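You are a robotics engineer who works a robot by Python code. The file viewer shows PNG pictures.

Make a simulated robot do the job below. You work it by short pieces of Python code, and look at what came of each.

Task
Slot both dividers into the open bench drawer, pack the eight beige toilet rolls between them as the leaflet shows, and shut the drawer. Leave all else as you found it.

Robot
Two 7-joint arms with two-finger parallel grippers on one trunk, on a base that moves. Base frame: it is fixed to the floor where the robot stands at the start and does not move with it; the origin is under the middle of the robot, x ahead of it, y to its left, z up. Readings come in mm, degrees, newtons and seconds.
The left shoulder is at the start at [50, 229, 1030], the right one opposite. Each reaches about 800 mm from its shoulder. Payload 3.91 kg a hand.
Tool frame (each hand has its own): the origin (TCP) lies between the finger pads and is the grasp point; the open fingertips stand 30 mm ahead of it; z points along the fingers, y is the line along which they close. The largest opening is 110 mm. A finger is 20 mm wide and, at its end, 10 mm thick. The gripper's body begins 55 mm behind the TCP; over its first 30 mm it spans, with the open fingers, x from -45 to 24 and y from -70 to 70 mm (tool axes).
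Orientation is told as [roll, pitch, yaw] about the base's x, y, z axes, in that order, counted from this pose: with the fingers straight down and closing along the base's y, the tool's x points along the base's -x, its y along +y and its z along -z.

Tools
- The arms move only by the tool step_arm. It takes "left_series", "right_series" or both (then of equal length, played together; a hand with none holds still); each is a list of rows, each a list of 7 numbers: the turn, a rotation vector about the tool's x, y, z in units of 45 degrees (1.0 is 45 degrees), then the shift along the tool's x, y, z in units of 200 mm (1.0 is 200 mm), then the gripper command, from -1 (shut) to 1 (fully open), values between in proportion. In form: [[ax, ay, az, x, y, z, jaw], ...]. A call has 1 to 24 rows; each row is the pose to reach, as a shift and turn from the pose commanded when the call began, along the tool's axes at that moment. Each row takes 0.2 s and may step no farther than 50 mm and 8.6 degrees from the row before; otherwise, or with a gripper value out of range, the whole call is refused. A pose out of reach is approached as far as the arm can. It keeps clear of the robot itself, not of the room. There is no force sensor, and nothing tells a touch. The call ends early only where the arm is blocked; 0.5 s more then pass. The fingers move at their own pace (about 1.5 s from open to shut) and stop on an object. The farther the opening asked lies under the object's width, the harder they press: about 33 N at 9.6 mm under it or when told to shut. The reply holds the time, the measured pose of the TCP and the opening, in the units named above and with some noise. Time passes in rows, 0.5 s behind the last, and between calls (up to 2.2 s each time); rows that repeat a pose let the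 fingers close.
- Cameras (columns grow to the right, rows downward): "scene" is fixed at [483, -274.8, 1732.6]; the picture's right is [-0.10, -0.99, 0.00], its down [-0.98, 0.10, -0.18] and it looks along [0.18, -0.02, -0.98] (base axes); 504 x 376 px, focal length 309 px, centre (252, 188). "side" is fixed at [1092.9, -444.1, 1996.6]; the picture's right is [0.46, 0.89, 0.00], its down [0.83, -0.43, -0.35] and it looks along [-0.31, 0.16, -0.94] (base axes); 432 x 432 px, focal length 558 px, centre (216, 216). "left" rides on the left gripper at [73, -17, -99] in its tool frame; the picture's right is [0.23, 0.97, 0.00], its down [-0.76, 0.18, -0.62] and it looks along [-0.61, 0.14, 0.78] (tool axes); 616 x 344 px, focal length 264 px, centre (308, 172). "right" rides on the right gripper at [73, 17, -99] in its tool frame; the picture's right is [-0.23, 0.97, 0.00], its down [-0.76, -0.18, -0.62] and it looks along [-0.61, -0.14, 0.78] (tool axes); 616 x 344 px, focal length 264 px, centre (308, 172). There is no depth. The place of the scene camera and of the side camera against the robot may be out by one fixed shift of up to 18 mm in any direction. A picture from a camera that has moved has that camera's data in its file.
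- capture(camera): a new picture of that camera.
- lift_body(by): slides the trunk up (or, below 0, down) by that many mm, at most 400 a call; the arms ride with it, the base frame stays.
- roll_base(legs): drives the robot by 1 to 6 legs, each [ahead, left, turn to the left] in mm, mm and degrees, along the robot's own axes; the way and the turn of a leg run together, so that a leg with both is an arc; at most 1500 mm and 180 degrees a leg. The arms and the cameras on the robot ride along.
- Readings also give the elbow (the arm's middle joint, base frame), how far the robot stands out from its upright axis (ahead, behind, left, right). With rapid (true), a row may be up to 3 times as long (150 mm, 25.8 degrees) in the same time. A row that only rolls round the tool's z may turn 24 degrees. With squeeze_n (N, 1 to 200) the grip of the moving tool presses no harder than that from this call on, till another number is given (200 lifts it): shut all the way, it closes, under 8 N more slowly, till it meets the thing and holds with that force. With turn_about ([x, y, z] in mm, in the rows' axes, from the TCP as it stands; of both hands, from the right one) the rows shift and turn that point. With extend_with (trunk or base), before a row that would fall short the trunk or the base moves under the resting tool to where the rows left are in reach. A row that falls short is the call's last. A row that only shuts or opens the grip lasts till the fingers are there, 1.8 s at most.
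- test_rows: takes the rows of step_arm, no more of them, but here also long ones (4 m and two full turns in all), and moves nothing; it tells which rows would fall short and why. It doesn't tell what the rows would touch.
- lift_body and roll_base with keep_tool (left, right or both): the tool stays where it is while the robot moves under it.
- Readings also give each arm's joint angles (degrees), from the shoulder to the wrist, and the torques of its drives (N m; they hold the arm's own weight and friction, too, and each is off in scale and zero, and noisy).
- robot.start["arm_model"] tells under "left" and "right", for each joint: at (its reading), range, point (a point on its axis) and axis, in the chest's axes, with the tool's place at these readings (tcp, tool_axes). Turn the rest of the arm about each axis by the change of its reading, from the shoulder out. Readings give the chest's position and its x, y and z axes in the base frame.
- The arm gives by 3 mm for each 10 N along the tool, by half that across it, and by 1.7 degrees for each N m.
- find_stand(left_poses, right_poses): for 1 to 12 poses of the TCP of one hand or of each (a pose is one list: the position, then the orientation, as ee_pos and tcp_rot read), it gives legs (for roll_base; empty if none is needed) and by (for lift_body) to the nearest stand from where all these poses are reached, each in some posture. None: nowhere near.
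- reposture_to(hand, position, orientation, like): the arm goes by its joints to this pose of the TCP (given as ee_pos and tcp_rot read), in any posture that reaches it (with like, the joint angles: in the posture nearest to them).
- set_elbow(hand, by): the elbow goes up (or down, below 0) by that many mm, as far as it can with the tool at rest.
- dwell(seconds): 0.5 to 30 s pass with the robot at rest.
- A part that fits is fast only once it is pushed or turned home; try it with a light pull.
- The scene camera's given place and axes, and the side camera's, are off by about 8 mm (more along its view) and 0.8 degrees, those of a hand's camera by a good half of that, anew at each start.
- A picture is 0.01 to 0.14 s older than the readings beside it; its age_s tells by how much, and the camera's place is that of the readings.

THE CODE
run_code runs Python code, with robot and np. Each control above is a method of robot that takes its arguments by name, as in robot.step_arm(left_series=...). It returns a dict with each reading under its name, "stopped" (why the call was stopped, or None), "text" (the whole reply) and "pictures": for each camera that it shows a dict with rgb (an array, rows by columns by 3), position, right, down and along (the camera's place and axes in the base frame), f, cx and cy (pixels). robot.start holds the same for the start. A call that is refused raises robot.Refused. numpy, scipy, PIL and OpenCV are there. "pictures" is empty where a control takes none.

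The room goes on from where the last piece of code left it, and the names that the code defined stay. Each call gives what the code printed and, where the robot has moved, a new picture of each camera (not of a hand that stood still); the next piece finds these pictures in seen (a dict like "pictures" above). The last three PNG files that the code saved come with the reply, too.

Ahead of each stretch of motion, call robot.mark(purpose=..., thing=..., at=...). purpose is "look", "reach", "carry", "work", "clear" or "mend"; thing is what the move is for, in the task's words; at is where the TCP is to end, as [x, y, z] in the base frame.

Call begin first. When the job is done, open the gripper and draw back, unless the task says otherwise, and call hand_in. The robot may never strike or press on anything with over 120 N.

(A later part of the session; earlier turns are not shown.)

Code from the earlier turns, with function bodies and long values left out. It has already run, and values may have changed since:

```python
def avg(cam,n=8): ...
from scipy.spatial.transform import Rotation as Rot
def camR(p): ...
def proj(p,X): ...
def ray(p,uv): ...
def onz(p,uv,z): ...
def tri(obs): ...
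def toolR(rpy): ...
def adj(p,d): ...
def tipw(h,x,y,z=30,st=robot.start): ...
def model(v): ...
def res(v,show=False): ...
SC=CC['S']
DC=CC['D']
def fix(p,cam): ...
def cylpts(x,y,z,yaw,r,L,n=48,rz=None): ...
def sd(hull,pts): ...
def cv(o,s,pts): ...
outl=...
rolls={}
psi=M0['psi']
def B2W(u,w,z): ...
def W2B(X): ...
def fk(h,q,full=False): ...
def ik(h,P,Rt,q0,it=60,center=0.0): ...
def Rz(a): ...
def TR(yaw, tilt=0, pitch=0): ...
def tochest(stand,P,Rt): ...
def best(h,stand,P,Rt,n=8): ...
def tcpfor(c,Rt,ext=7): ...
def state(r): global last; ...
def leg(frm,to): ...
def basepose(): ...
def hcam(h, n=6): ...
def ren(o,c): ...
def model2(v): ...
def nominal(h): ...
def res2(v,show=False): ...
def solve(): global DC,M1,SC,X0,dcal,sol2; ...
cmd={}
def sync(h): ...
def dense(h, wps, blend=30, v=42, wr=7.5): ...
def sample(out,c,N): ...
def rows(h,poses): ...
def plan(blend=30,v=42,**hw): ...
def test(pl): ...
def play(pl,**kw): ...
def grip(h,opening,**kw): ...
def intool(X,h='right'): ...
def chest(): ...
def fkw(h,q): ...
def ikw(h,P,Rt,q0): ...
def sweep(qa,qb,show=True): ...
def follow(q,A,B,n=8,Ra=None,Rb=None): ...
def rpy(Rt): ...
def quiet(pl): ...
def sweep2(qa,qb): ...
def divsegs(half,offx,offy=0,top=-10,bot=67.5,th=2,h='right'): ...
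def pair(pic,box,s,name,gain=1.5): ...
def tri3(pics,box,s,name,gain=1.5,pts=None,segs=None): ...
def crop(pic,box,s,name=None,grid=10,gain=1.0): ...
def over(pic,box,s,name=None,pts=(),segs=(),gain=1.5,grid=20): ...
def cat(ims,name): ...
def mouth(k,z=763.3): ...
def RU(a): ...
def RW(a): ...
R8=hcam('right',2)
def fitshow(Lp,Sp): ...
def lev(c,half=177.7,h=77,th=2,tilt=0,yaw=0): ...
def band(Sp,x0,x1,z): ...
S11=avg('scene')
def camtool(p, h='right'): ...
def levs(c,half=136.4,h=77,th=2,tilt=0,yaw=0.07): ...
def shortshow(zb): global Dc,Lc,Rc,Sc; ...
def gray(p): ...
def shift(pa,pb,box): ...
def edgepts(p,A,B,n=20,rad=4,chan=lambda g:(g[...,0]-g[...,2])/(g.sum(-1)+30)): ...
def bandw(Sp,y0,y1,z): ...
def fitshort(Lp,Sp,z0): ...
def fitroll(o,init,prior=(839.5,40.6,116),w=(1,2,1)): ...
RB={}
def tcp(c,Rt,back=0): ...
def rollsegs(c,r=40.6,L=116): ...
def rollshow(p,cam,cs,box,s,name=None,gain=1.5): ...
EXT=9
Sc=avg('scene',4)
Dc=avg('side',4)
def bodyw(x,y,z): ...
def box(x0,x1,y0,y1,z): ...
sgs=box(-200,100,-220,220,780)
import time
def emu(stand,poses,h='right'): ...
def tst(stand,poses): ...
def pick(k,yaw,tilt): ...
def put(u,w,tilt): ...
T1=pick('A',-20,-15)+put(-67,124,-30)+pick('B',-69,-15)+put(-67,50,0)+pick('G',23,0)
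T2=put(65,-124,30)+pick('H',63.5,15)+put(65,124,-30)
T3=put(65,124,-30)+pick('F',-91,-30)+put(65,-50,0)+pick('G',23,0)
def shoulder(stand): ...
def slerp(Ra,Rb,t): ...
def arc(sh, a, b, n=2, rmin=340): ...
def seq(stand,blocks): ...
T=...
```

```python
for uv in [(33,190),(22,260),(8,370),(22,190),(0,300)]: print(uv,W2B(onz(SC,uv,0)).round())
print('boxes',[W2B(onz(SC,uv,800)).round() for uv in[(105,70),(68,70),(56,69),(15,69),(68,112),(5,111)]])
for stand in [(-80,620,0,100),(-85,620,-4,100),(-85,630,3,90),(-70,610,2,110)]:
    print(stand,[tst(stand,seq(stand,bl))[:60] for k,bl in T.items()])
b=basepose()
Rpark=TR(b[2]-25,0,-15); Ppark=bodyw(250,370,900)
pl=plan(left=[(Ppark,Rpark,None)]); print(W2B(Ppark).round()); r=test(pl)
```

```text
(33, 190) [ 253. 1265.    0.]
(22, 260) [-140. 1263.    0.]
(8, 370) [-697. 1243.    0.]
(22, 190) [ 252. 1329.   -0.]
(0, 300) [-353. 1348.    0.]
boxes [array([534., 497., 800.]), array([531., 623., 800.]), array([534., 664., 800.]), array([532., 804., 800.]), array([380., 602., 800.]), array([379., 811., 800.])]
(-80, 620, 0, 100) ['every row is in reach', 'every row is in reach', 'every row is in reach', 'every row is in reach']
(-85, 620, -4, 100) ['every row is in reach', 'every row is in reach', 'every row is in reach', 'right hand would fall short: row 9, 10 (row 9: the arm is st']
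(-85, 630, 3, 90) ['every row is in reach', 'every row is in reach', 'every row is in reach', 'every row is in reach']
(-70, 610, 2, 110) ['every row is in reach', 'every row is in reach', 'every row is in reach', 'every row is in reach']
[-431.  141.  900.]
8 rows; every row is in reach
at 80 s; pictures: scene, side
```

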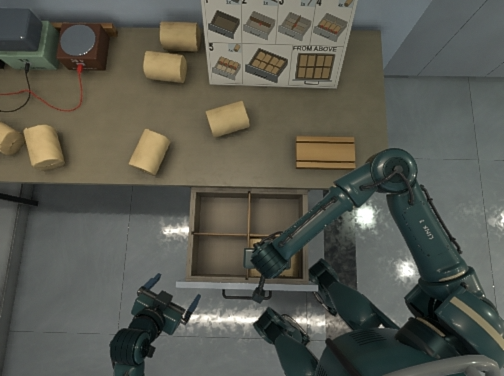

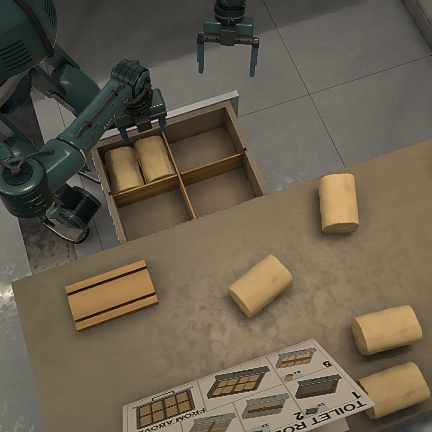

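```python
robot.mark(purpose='clear',thing='idle left hand, out of the way of the bench',at=Ppark.round().tolist())
r=play(pl); print(r['stands out'])
robot.mark(purpose='reach',thing='toilet roll 3',at=tcp(RB['A'][:3],TR(-20,-15)).round().tolist())
r=robot.lift_body(by=100); state(r); print(r['stands out'],r['trunk travel left (down, up)'])
b=basepose()
way=[b,np.array([-480,-60,12]),np.array([-440,560,2]),np.array([-78,615,2])]
legs=[leg(a,b_) for a,b_ in zip(way,way[1:])]; print(np.round(legs,1))
```

```text
t 82.5 stop None base [-357. -299.] 43.5 chest z 1098.9
  left [-430.   144.2  899.5] [ -0.6 -15.   18.8] grip 110.0 q [53.8, 118.4, -67.9, 143.9, 90.7, -55.6, 4.0] elb [-742.   38. 1184.]
  right [-67.8 -52.4 898.4] [ 0.2  0.  -0.1] grip 76.3 q [98.1, 19.9, -100.2, 108.6, 94.7, -80.4, 131.3] elb [ 113. -293. 1137.]
  err left [ 0.6  2.9 -0.5] [-0.55 -0.19  0.14]
[434.0, 295.0, 576.0, 373.0]
t 84.2 stop None base [-357. -299.] 43.5 chest z 1202.1
  left [-430.8  143.5  998. ] [ -0.6 -14.9  18.8] grip 110.0 q [55.1, 117.7, -70.0, 143.8, 89.2, -55.7, 4.3] elb [-747.   36. 1280.]
  right [-66.7 -52.3 999.4] [ 0.2  0.  -0.1] grip 76.3 q [97.6, 19.9, -100.5, 108.5, 94.2, -80.2, 131.4] elb [ 113. -287. 1238.]
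[435.0, 295.0, 578.0, 373.0] [-422.0, 81.0]
[[  2.6 272.4 -31.5]
 [115.4 611.3 -10. ]
 [363.7  42.3   0. ]]
at 84 s; pictures: scene, right, left, side
```

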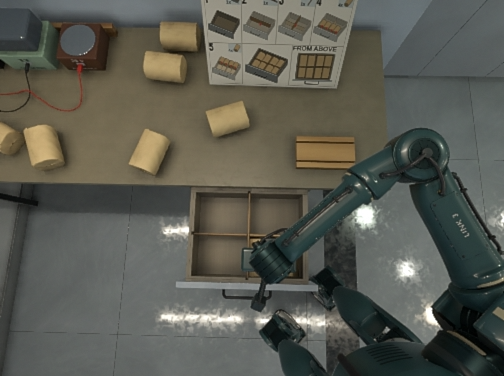

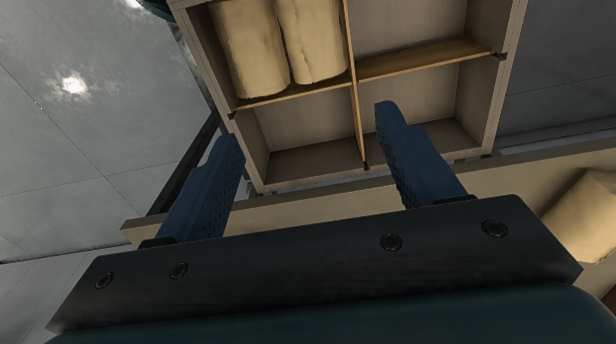

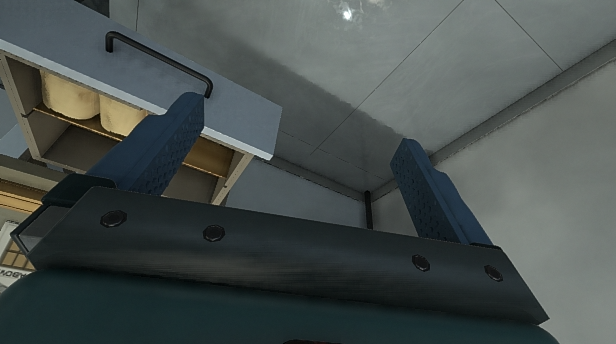

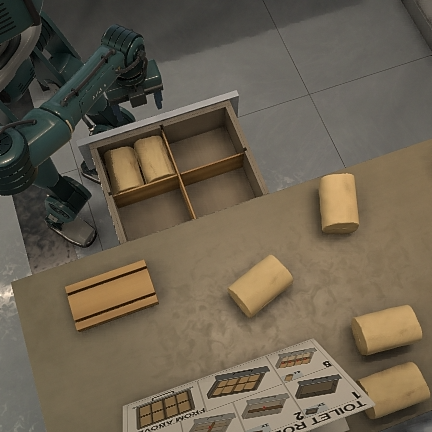

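```python
way=[b,np.array([-480,-60,12]),np.array([-440,560,2]),np.array([-78,608,2])]
legs=[leg(a,b_) for a,b_ in zip(way,way[1:])]
r=robot.roll_base(legs=legs); state(r); print(r['stands out'])
```

```text
t 95.0 stop None base [-82. 622.] 3.0 chest z 1203.4
  left [ 150.1 1006.9  999. ] [ -0.4 -14.9 -21.8] grip 110.0 q [55.1, 117.8, -69.9, 143.8, 89.3, -55.8, 4.3] elb [-157. 1134. 1281.]
  right [299.9 623.4 998.8] [  0.1   0.1 -40.6] grip 76.3 q [97.6, 19.9, -100.4, 108.6, 94.2, -80.2, 131.4] elb [ 281.  325. 1238.]
[434.0, 295.0, 577.0, 373.0]
at 95 s; pictures: scene, right, left, side
```

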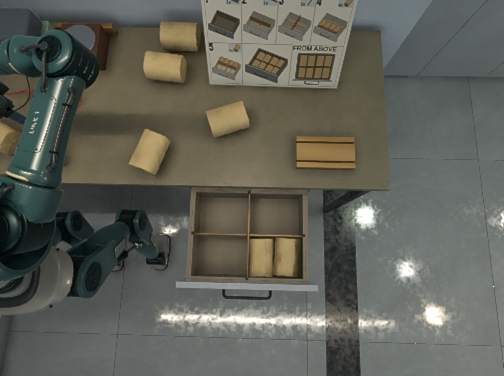

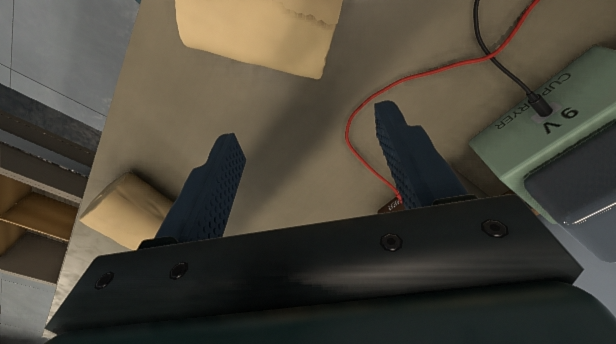

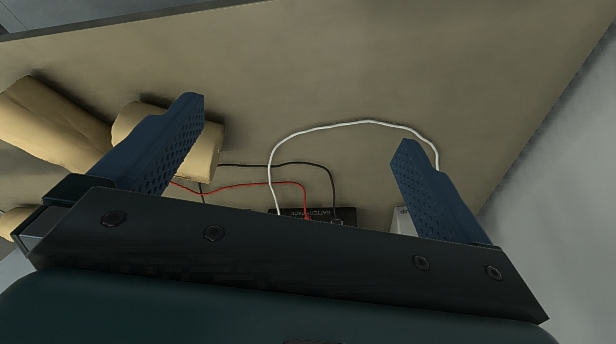

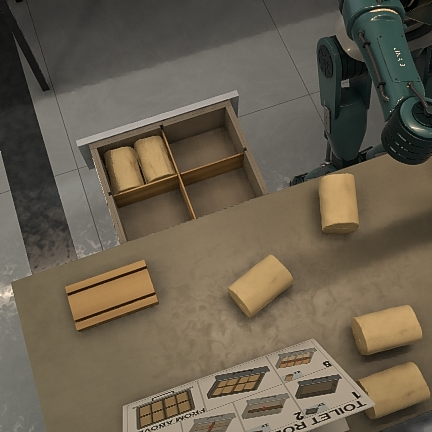

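```python
sync('left');sync('right'); cmd['right'][2]=76; cmd['left'][2]=110
Rc=hcam('right',3);Lc=hcam('left',3)
rollshow(Rc,'right',[RB['G'],RB['A']],(60,0,380,260),4.5,'a.png')
rollshow(Lc,'left',[RB['G'],RB['H']],(0,50,260,220),5.5,'b.png')
```

```text
[ 253.17  683.61 1098.8 ] [ 0.3032 -0.5451 -0.7817]
    [ 253.17  683.61 1098.8 ] [ 0.3032 -0.5451 -0.7817]
    [ 253.17  683.61 1098.8 ] [ 0.3032 -0.5451 -0.7817]
    [  53.93 1027.87 1074.4 ] [ 0.7547 -0.2646 -0.6004]
    [  53.93 1027.87 1074.4 ] [ 0.7547 -0.2646 -0.6004]
    [  53.93 1027.87 1074.4 ] [ 0.7547 -0.2646 -0.6004]
at 95 s; pictures: a.png, b.png
```

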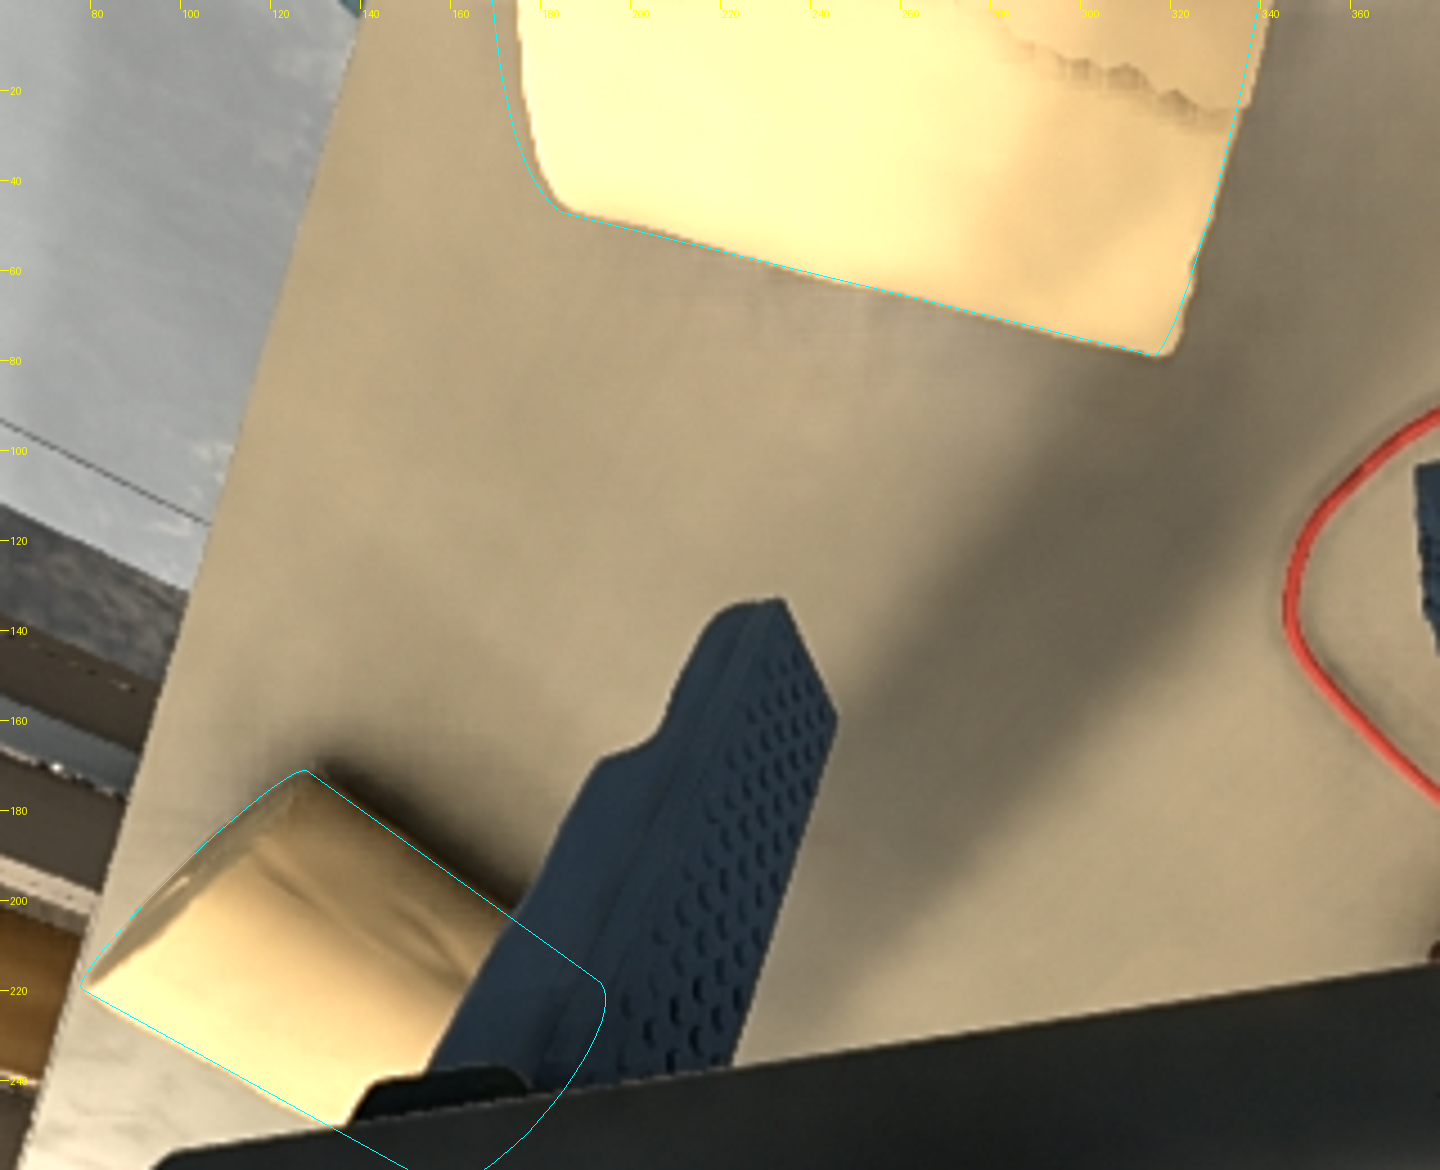

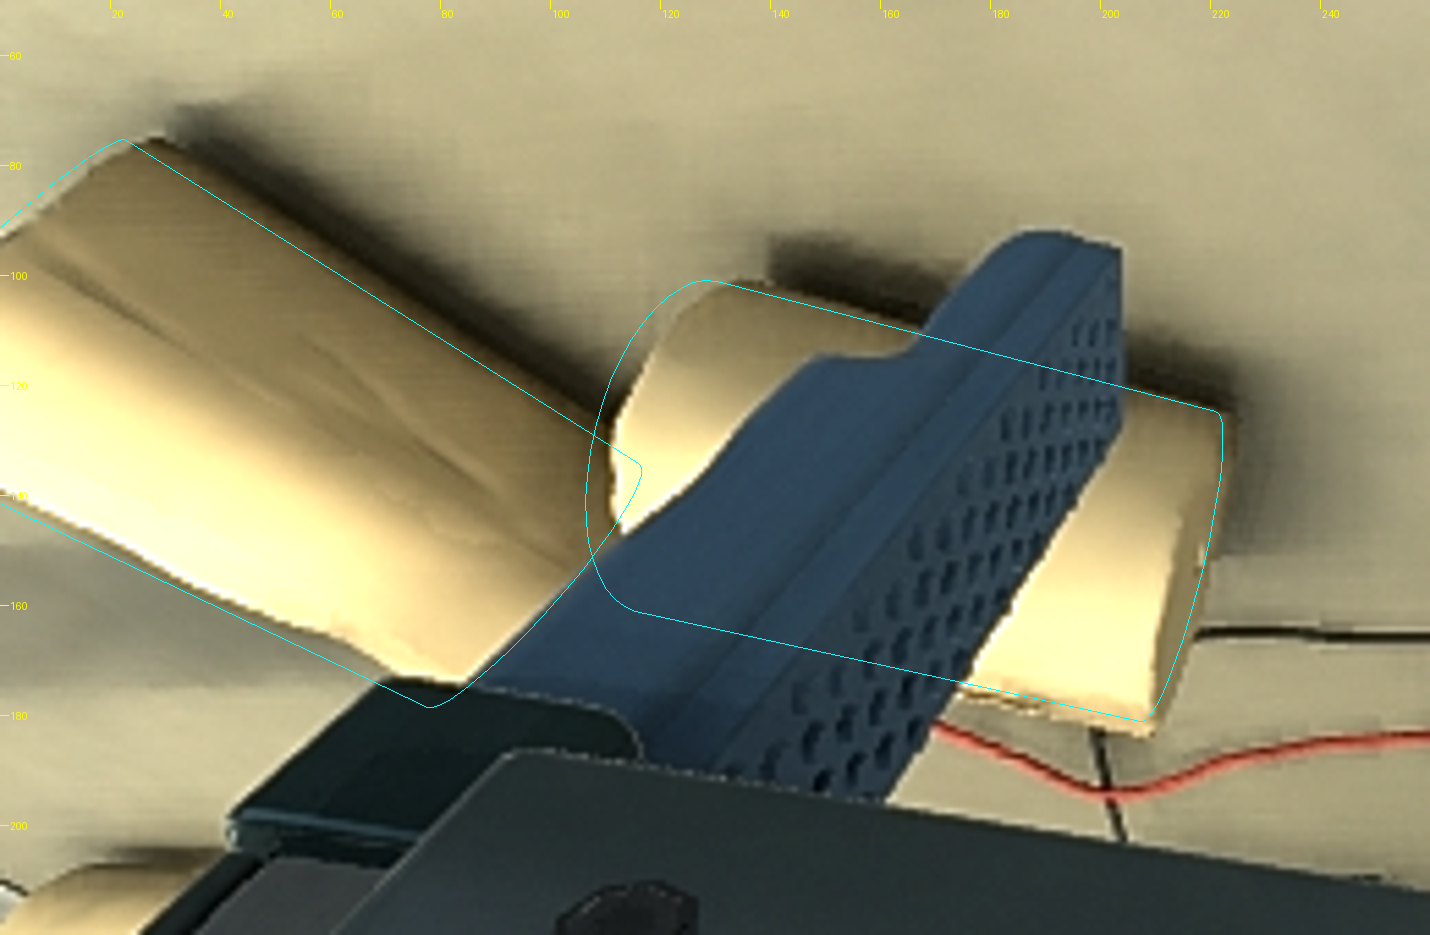

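```python
cr=fix(Rc,'right');cl=fix(Lc,'left')
oG=[(SC,outl['G'][0][1]),(cr,cv((60,0),4.5,[(518,5),(530,130),(570,210),(860,285),(1160,356),(1215,205),(1268,10)])),(cl,cv((0,50),5.5,[(5,240),(150,137),(370,270),(590,412),(5,492),(200,590),(380,668)]))]
oH=[(SC,outl['H'][0][1]),(cl,cv((0,50),5.5,[(610,450),(650,350),(720,283),(900,322),(1140,385),(1232,412),(1215,560),(1155,735),(980,700)]))]
for k,o in(('G',oG),('H',oH)):
    v,e=fitroll(o,rolls[k][:3]); RB[k]=np.r_[W2B(v[:2])[:2],839.4,v[2]-psi]; print(k,RB[k].round(1),v[3:].round(1),round(e,1))
def sh(): return shoulder(basepose())
def cur(): return (cmd['right'][0],cmd['right'][1])
c=RB['G']; Rg=TR(c[3],-28)
robot.mark(purpose='reach',thing='toilet roll 3',at=tcp(c[:3],Rg).round().tolist())
pl=plan(right=[(tcp(c[:3],Rg,85),Rg,100),(tcp(c[:3],Rg,40),Rg,100,30),(tcp(c[:3],Rg),Rg,98,22)],blend=[25,5])
r=test(pl)
if 'every row' in r['text']:
    r=play(pl); Rc=hcam('right',2); rollshow(Rc,'right',[c],(120,0,500,240),3,'a.png')
```

```text
G [245.1 634.6 839.4  23.1] [837.2  41.3 115.6] 4.6
H [283.2 790.5 839.4  62.8] [838.9  40.9 116.3] 3.5
13 rows; every row is in reach
t 98.0 stop None base [-81. 622.] 3.0 chest z 1205.3
  left [ 150.4 1007.   999. ] [ -0.4 -14.9 -21.8] grip 110.0 q [54.9, 117.6, -70.4, 143.7, 88.7, -55.4, 4.5] elb [-157. 1133. 1284.]
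  right [247.5 623.1 858.8] [28.1 -0.2 22.9] grip 98.0 q [72.6, 33.4, -104.7, 111.3, 82.8, -49.0, 55.2] elb [ 246.  256. 1119.]
  err right [-1.5 -2.4  0.9] [ 0.17 -0.15 -0.12]
    [192.53 564.99 955.  ] [ 0.5206  0.3998 -0.7544]
    [192.53 564.99 955.  ] [ 0.5206  0.3998 -0.7544]
at 98 s; pictures: scene, right, side, a.png
```

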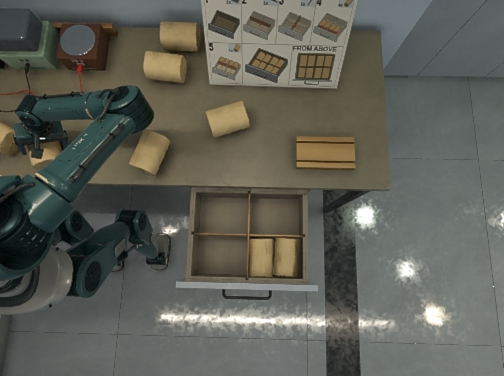

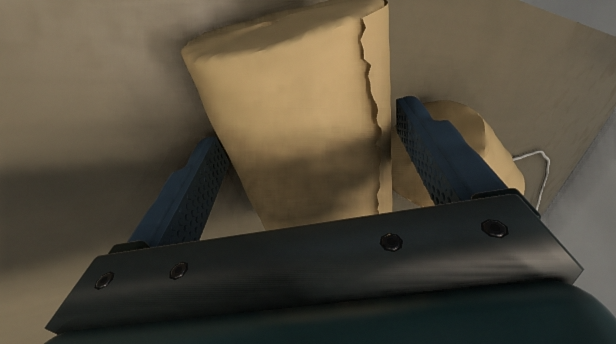

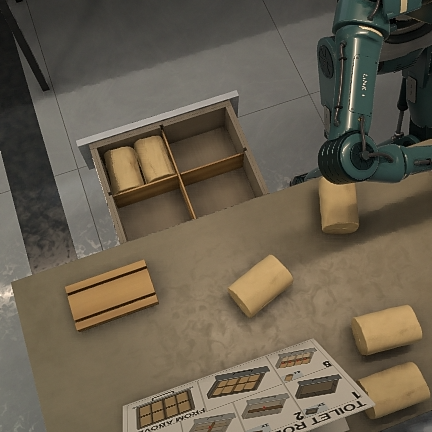

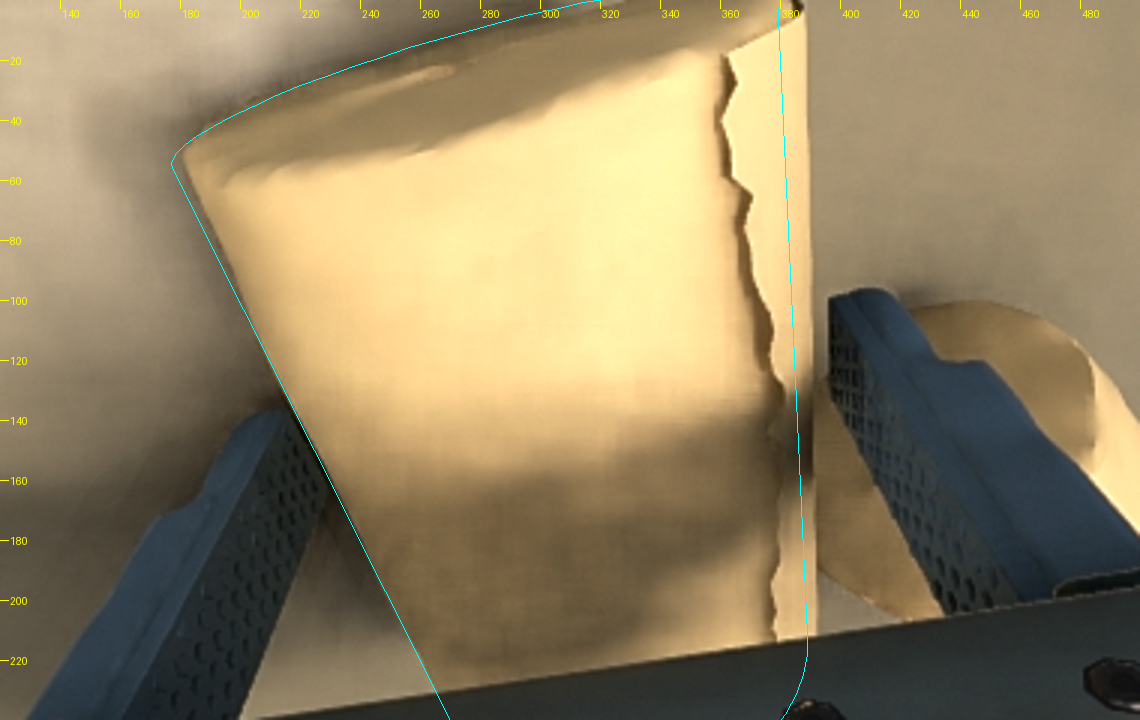

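```python
def carry_plan(u,w,tilt,hover=814,zc=940,rmin=350,via=None):
    Rp=TR(0.1,tilt); P0,R0_=cur(); cz=P0[2]+R0_[2,2]*(30-EXT)
    a=(P0+[0,0,zc-cz],R0_); b=(tcp((u,w,zc-45),Rp),Rp)
    vs=via if via is not None else arc(sh(),a,b,3,rmin)
    wps=[(a[0],a[1],None,34)]+[(p,R_,None) for p,R_ in vs]+[(b[0],Rp,None),(tcp((u,w,hover),Rp),Rp,None,26)]
    print([W2B(x[0]).round().tolist() for x in wps])
    return plan(right=wps,blend=[40]+[70]*len(vs)+[40]),Rp
def look(cs,boxS,boxD):
    global Rc,Sc,Dc
    Rc=hcam('right',1);Sc=avg('scene',4);Dc=avg('side',4)
    cat([rollshow(Sc,'scene',cs,boxS,7),rollshow(Dc,'side',cs,boxD,6)],'a.png')
    crop(Rc,(0,0,616,260),2,'b.png',gain=1.8,grid=0)
r=grip('right',59)
robot.mark(purpose='carry',thing='toilet roll 3',at=tcp((-67.3,127,708),TR(0,-28)).round().tolist())
pl,Rp=carry_plan(-67.3,126,-28)
r=test(pl)
if 'every row' in r['text']:
    r=play(pl); look([(-67.3,126,814,0)],(170,210,270,300),(150,60,270,180))
```

```text
t 99.8 stop None base [-81. 622.] 3.0 chest z 1205.4
  left [ 150.4 1007.1  999. ] [ -0.4 -14.9 -21.8] grip 110.0 q [54.9, 117.6, -70.4, 143.7, 88.7, -55.4, 4.5] elb [-157. 1133. 1284.]
  right [247.3 623.3 858.8] [27.8 -0.1 23. ] grip 60.7 q [72.7, 33.2, -104.7, 111.2, 82.7, -49.4, 55.6] elb [ 245.  259. 1119.]
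  err right [-1.6 -2.3  0.9] [-0.14 -0.17 -0.02]
[[249.0, 626.0, 959.0], [299.0, 452.0, 947.0], [247.0, 279.0, 936.0], [111.0, 164.0, 925.0], [-67.0, 116.0, 914.0], [-67.0, 116.0, 833.0]]
24 rows; every row is in reach
t 105.0 stop None base [-81. 622.] 3.0 chest z 1201.7
  left [ 150.4 1007.   999.1] [ -0.4 -14.9 -21.8] grip 110.0 q [55.0, 117.8, -69.8, 143.8, 89.4, -55.8, 4.3] elb [-160. 1132. 1282.]
  right [-67.2 115.5 833.1] [28.  -0.3  0.1] grip 60.5 q [73.5, 131.7, -132.1, 99.3, 123.1, -55.5, -56.7] elb [-195.  146. 1245.]
  err right [ 0.  -0.6  0.6] [ 0.   -0.3   0.04]
    [-140.89   83.01  927.3 ] [ 0.6385  0.1628 -0.7522]
at 105 s; pictures: scene, right, side, a.png, b.png
```

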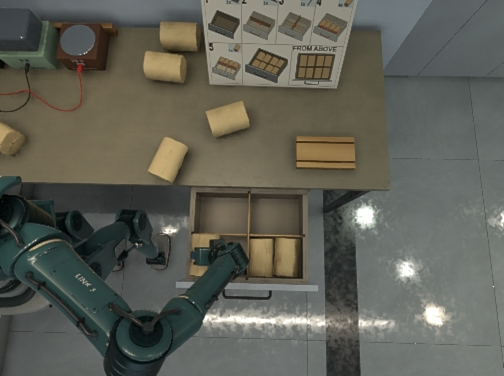

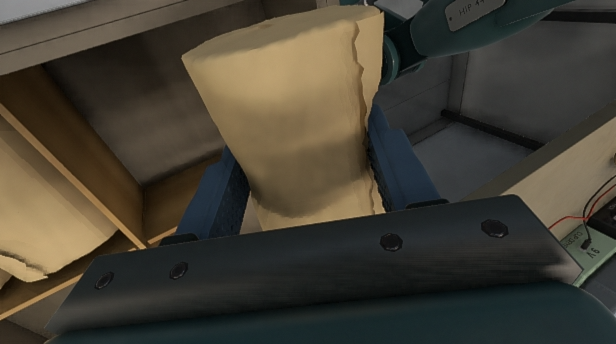

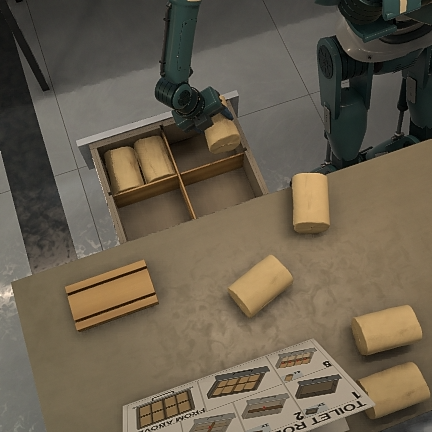

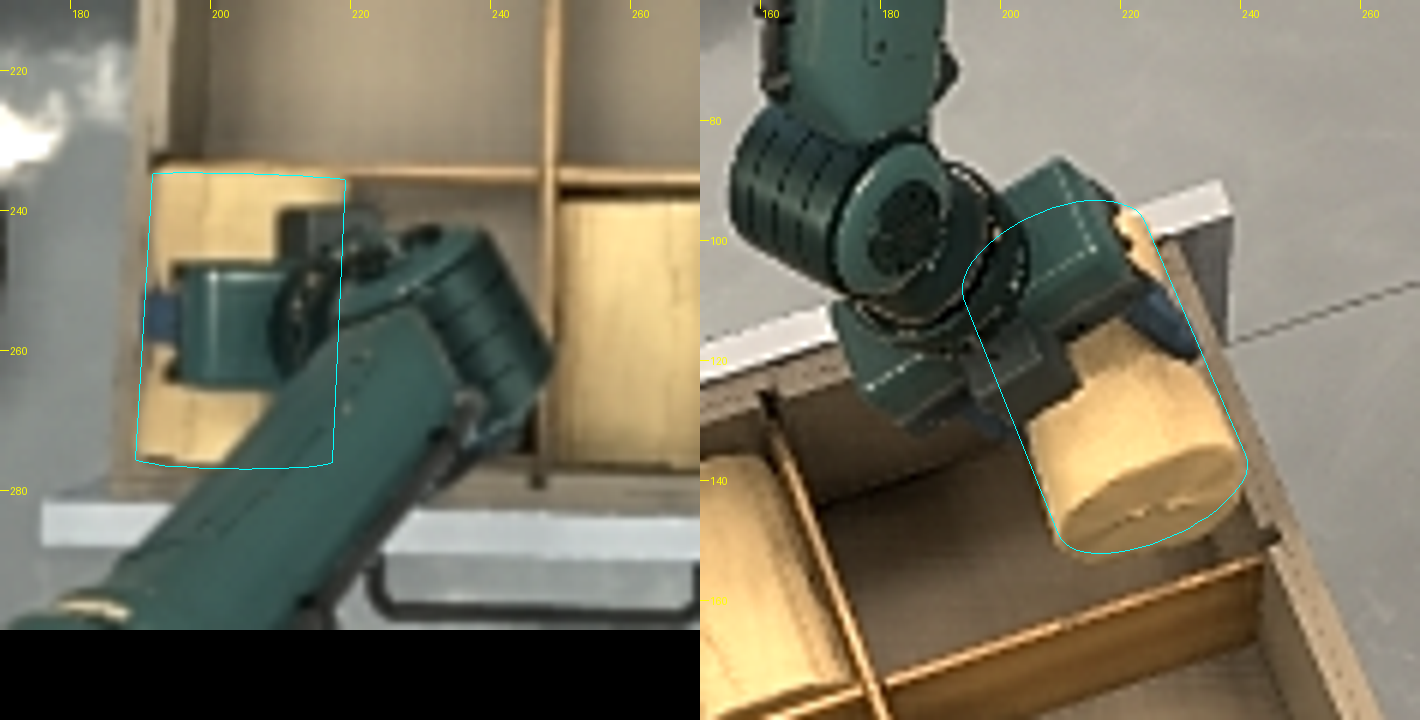

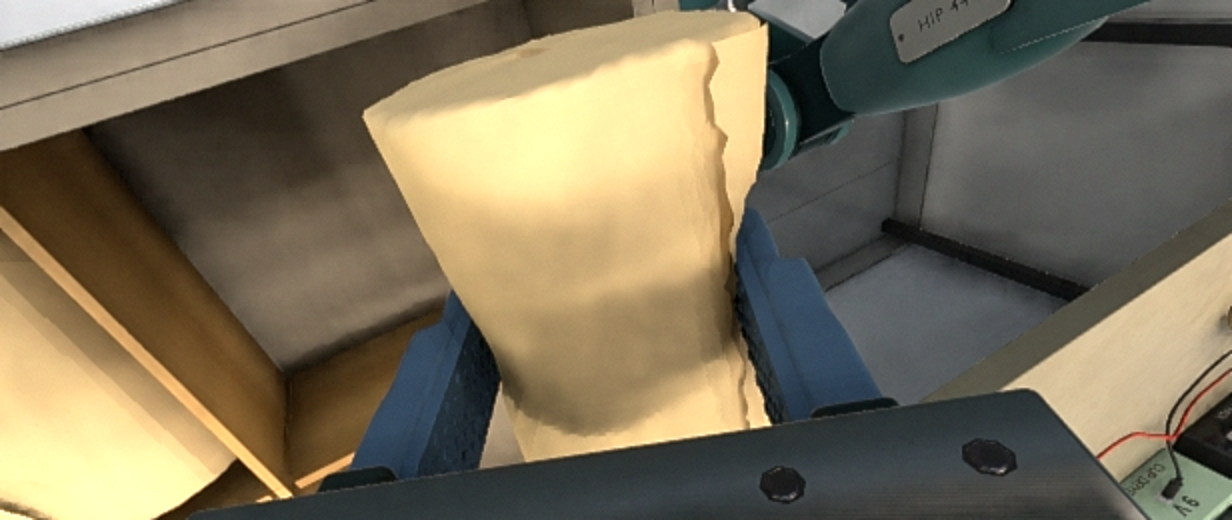

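```python
S_a=avg('scene',3); S_b=avg('scene',3); D_b=avg('side',4)
print(np.abs(S_a['rgb'].astype(float)-S_b['rgb'])[130:190,140:200].mean())
cat([crop(S_b,(130,120,210,200),9,gain=1.2),crop(D_b,(270,155,350,245),8,gain=1.1)],'a.png')
```

```text
0.48185185185185186
at 105 s; pictures: a.png
```

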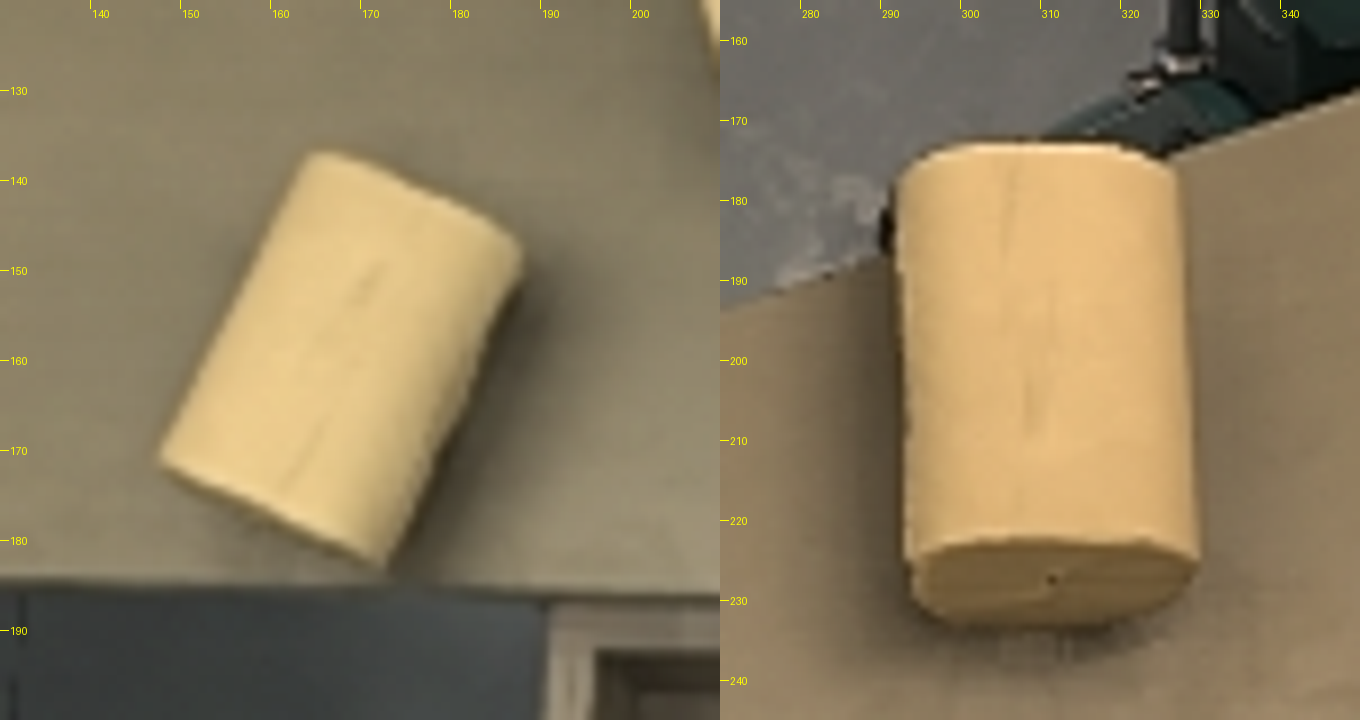

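```python
oA=[(SC,cv((130,120),9,[(312,152),(235,305),(159,458),(270,515),(385,568),(455,415),(523,255),(430,190)])),(DC,cv((270,155),8,[(180,170),(184,380),(192,590),(260,628),(400,622),(480,560),(470,370),(456,165),(320,143)]))]
v,e=fitroll(oA,[780,-35,-28]); RB['A']=np.r_[W2B(v[:2])[:2],839.4,v[2]-psi]; print(RB['A'].round(1),v[3:].round(1),e)
pl=plan(right=[(tcp((-68,127,735),Rp),Rp,None,24),(tcp((-68,127,708),Rp),Rp,None,14)],blend=5)
r=test(pl)
if 'every row' in r['text']:
    r=play(pl)
    robot.mark(purpose='clear',thing='toilet roll 3',at=tcp((-68,127,850),Rp).round().tolist())
    r=grip('right',77)
    Rc=hcam('right',1); crop(Rc,(0,0,616,260),2,'b.png',gain=1.8,grid=0)
    c=RB['A']; Rg=TR(c[3],0)
    pl=plan(right=[(tcp((-68,126,765),Rp),Rp,None,16),(tcp((-60,120,870),Rp),TR(-2,-22),86,36),(tcp((90,150,945),Rg),TR(-12,-10),98),(tcp(c[:3],Rg,105),Rg,100),(tcp(c[:3],Rg,45),Rg,100,32),(tcp(c[:3],Rg),Rg,98,22)],blend=[10,40,60,35,5])
    r=test(pl)
```

```text
[213.2 248.  839.4 -20.7] [839.6  40.5 115.8] 3.811847252770943
7 rows; every row is in reach
t 107.0 stop None base [-81. 622.] 3.0 chest z 1205.1
  left [ 150.5 1007.1  998.9] [ -0.4 -14.9 -21.8] grip 110.0 q [54.5, 117.7, -69.9, 143.7, 88.9, -55.2, 4.5] elb [-161. 1134. 1285.]
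  right [-68.1 116.3 725.7] [28.  -0.3  0.1] grip 60.5 q [111.3, 140.9, -146.9, 82.3, 97.5, -67.3, -53.9] elb [-214.  183. 1105.]
  err right [-0.2 -0.9 -0.8] [ 0.   -0.3   0.04]
t 107.8 stop None base [-81. 622.] 3.0 chest z 1205.0
  left [ 150.3 1006.7  999.2] [ -0.4 -14.9 -21.8] grip 110.0 q [54.5, 117.7, -69.9, 143.8, 89.0, -55.3, 4.5] elb [-158. 1132. 1284.]
  right [-68.2 115.4 725.7] [27.8 -0.3  0.1] grip 76.1 q [111.3, 140.9, -146.9, 82.3, 97.3, -67.0, -53.8] elb [-214.  183. 1105.]
  err right [-0.2 -1.8 -0.8] [-0.2  -0.3   0.04]
    [-141.9    84.59  819.5 ] [ 0.6365  0.1594 -0.7547]
19 rows; every row is in reach
at 108 s; pictures: scene, right, side, b.png
```

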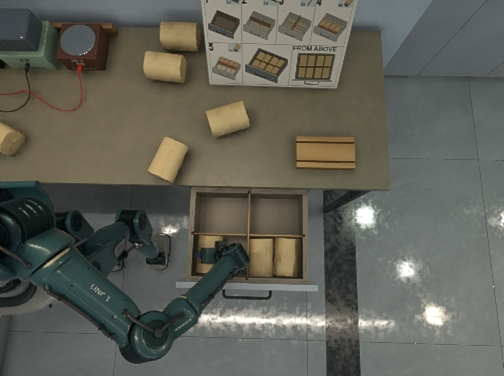

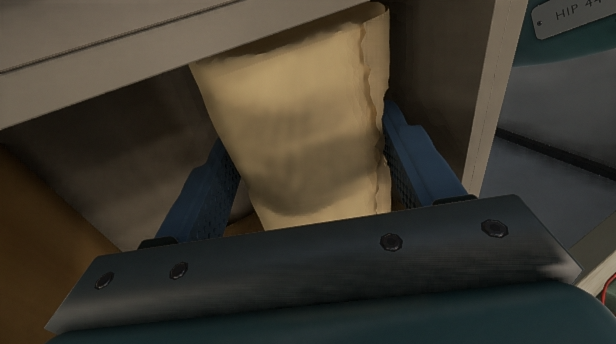

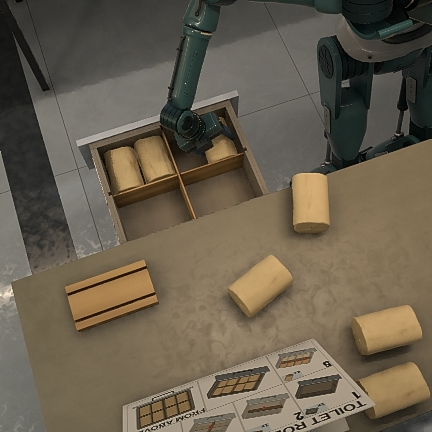

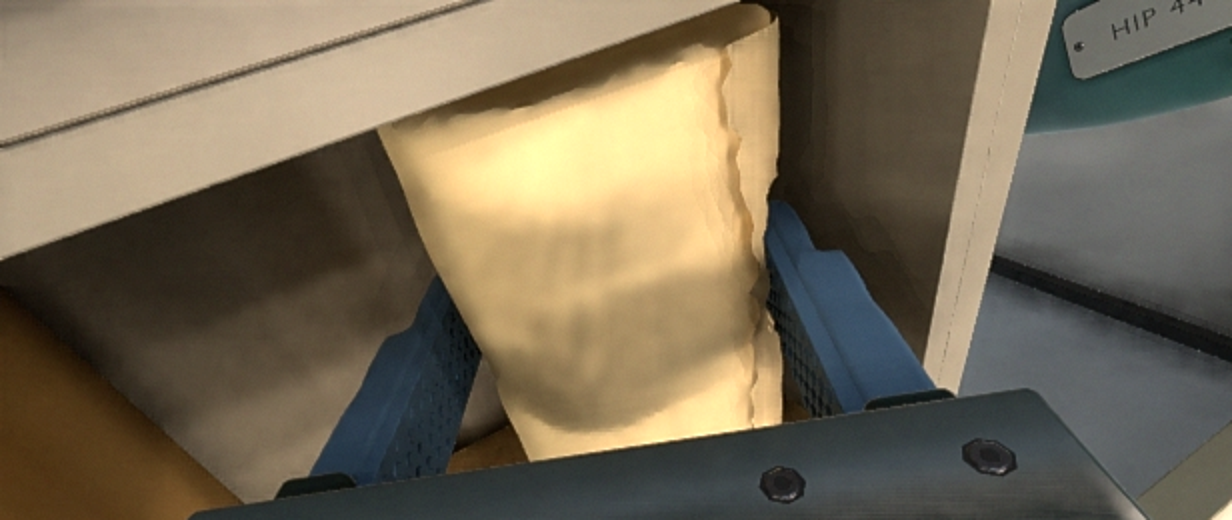

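```python
def out1(u,w,sg,Rp):
    # withdrawal after a wall-side roll; sg=+1 for the left wall
    return plan(right=[(tcp((u,w-sg*7,752),Rp),Rp,84,16),(tcp((u,w-sg*10,850),Rp),Rp,92,38)],blend=10)
def reach_wps(c,Rg,high=105):
    return [(tcp(c[:3],Rg,high),Rg,100),(tcp(c[:3],Rg,45),Rg,100,32),(tcp(c[:3],Rg),Rg,98,22)]
r=play(out1(-68,127,1,Rp))
Rc=hcam('right',1); rollshow(Rc,'right',[(-67.3,128,708,0)],(0,0,616,260),2,'b.png',gain=1.8)
c=RB['A']; Rg=TR(c[3],0)
robot.mark(purpose='reach',thing='toilet roll 4',at=tcp(c[:3],Rg).round().tolist())
pl=plan(right=[(B2W(70,140,965),TR(-10,-12),100)]+reach_wps(c,Rg),blend=[60,35,5])
r=test(pl)
if 'every row' in r['text']:
    r=play(pl); Rc=hcam('right',2); Sc=avg('scene',3);Dc=avg('side',3)
    cat([rollshow(Rc,'right',[c],(120,0,500,240),2),rollshow(Dc,'side',[(-67.3,128,708,0)],(150,90,270,180),6)],'a.png')
```

```text
t 109.9 stop None base [-81. 622.] 3.0 chest z 1199.1
  left [ 150.4 1007.   999.1] [ -0.4 -14.9 -21.8] grip 110.0 q [55.4, 118.0, -69.3, 143.8, 90.2, -56.4, 4.0] elb [-160. 1130. 1277.]
  right [-70.6 105.5 866.8] [27.8 -0.1  0. ] grip 91.9 q [73.4, 137.8, -123.9, 101.6, 119.3, -64.3, -53.7] elb [-219.  165. 1251.]
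  err right [-2.6 -1.7 -1.7] [-0.2  -0.1  -0.06]
    [-142.69   75.11  963.6 ] [ 0.6329  0.1604 -0.7575]
13 rows; every row is in reach
t 113.0 stop None base [-81. 622.] 3.0 chest z 1200.6
  left [ 150.4 1007.1  999. ] [ -0.4 -14.9 -21.8] grip 110.0 q [55.2, 117.8, -69.7, 143.8, 89.6, -55.9, 4.2] elb [-160. 1129. 1280.]
  right [212.3 248.4 860.4] [ -0.2   0.  -21. ] grip 98.7 q [38.0, 92.5, -72.6, 126.3, 69.2, -61.6, 63.5] elb [   6.   87. 1200.]
  err right [-0.9  0.4  0. ] [-0.19  0.07 -0.29]
    [149.22 290.9  961.2 ] [ 0.4666 -0.4153 -0.7809]
    [149.22 290.9  961.2 ] [ 0.4666 -0.4153 -0.7809]
at 113 s; pictures: scene, right, side, b.png, a.png
```

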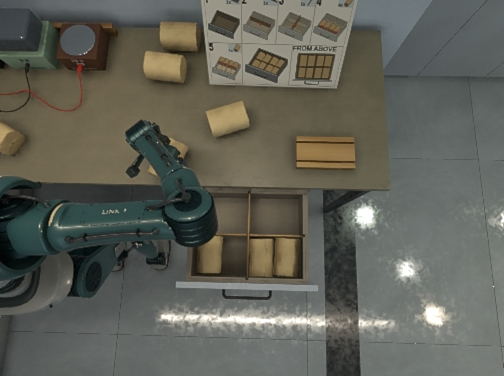

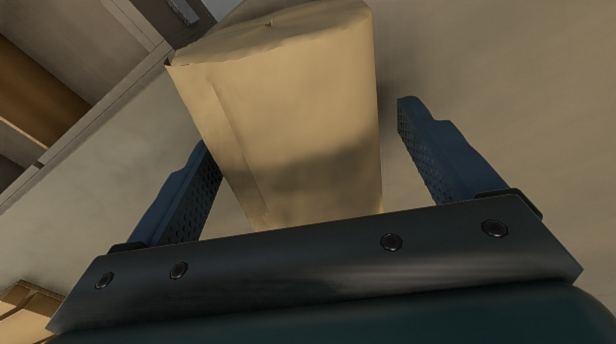

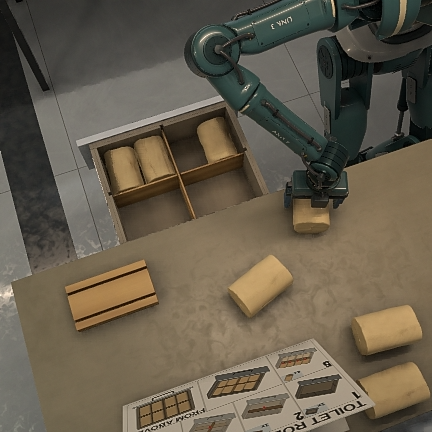

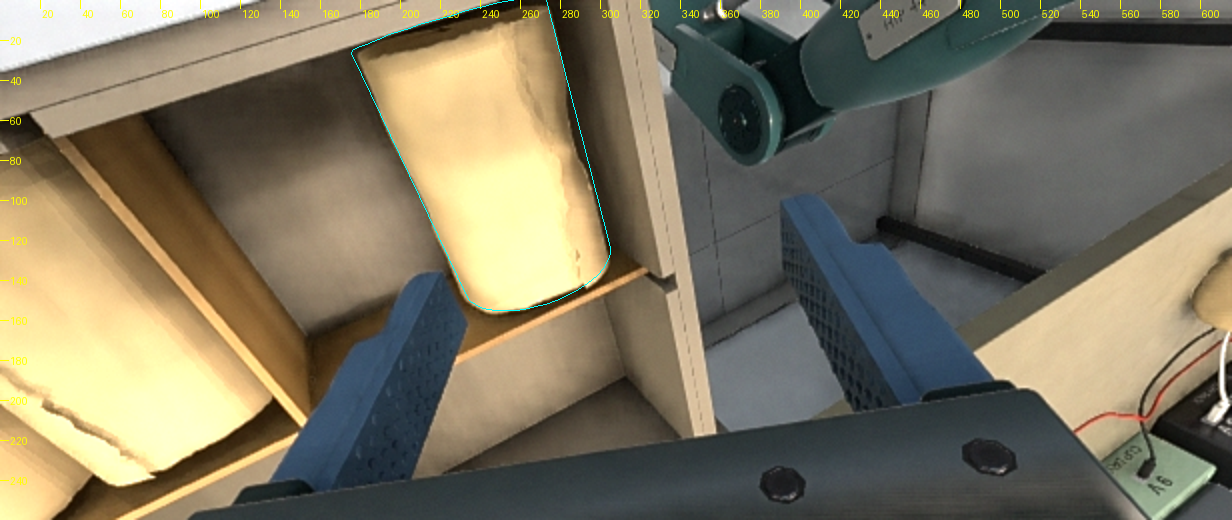

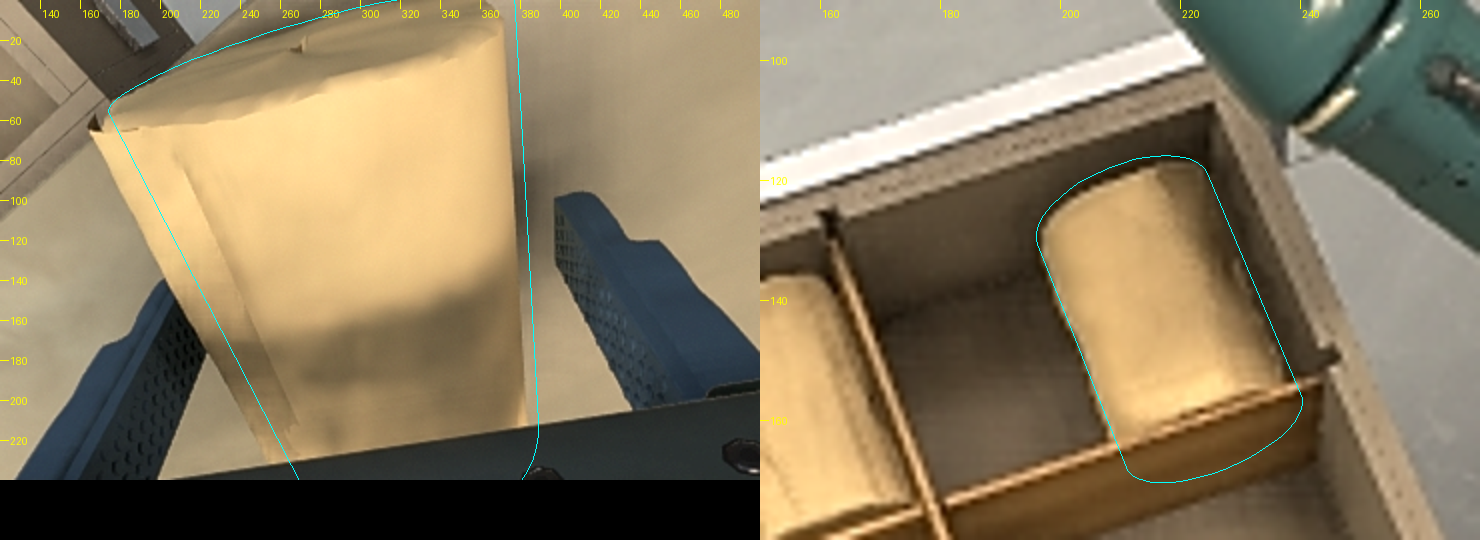

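```python
r=grip('right',59)
robot.mark(purpose='carry',thing='toilet roll 4',at=tcp((-67.3,50,718),TR(0)).round().tolist())
Rp=TR(0.1,0); p0=cmd['right'][0]
pl=plan(right=[(p0+[0,0,60],None,None,28),(tcp((90,110,900),Rp),TR(-8),None),(tcp((-67.3,49.5,870),Rp),Rp,None),(tcp((-67.3,49.5,812),Rp),Rp,None,24)],blend=[30,60,30])
r=test(pl)
if 'every row' in r['text']:
    r=play(pl); look([(-67.3,49.5,812,0)],(190,210,280,300),(140,70,260,190))
```

```text
t 114.8 stop None base [-81. 622.] 3.0 chest z 1200.6
  left [ 150.4 1007.1  999. ] [ -0.4 -14.9 -21.8] grip 110.0 q [55.2, 117.8, -69.7, 143.8, 89.6, -55.9, 4.2] elb [-160. 1129. 1280.]
  right [212.3 248.2 860.6] [ -0.2  -0.2 -20.6] grip 60.9 q [37.9, 92.5, -72.6, 126.3, 69.2, -61.6, 63.2] elb [   6.   87. 1200.]
  err right [-0.9  0.2  0.2] [-0.26 -0.12  0.11]
14 rows; every row is in reach
t 118.5 stop None base [-81. 622.] 3.0 chest z 1202.3
  left [ 150.4 1007.   999.1] [ -0.4 -14.9 -21.8] grip 110.0 q [55.1, 117.8, -69.9, 143.8, 89.3, -55.8, 4.3] elb [-155. 1131. 1283.]
  right [-69.7  46.6 834.4] [-0.1 -0.2  0.2] grip 60.7 q [58.7, 130.5, -127.3, 106.8, 100.8, -26.4, -35.1] elb [-175.  144. 1292.]
  err right [-2.4 -2.9  1.4] [-0.1  -0.2   0.14]
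    [-143.57   64.72  932.4 ] [ 0.5863 -0.218  -0.7803]
at 121 s; pictures: scene, right, side, a.png, b.png
```

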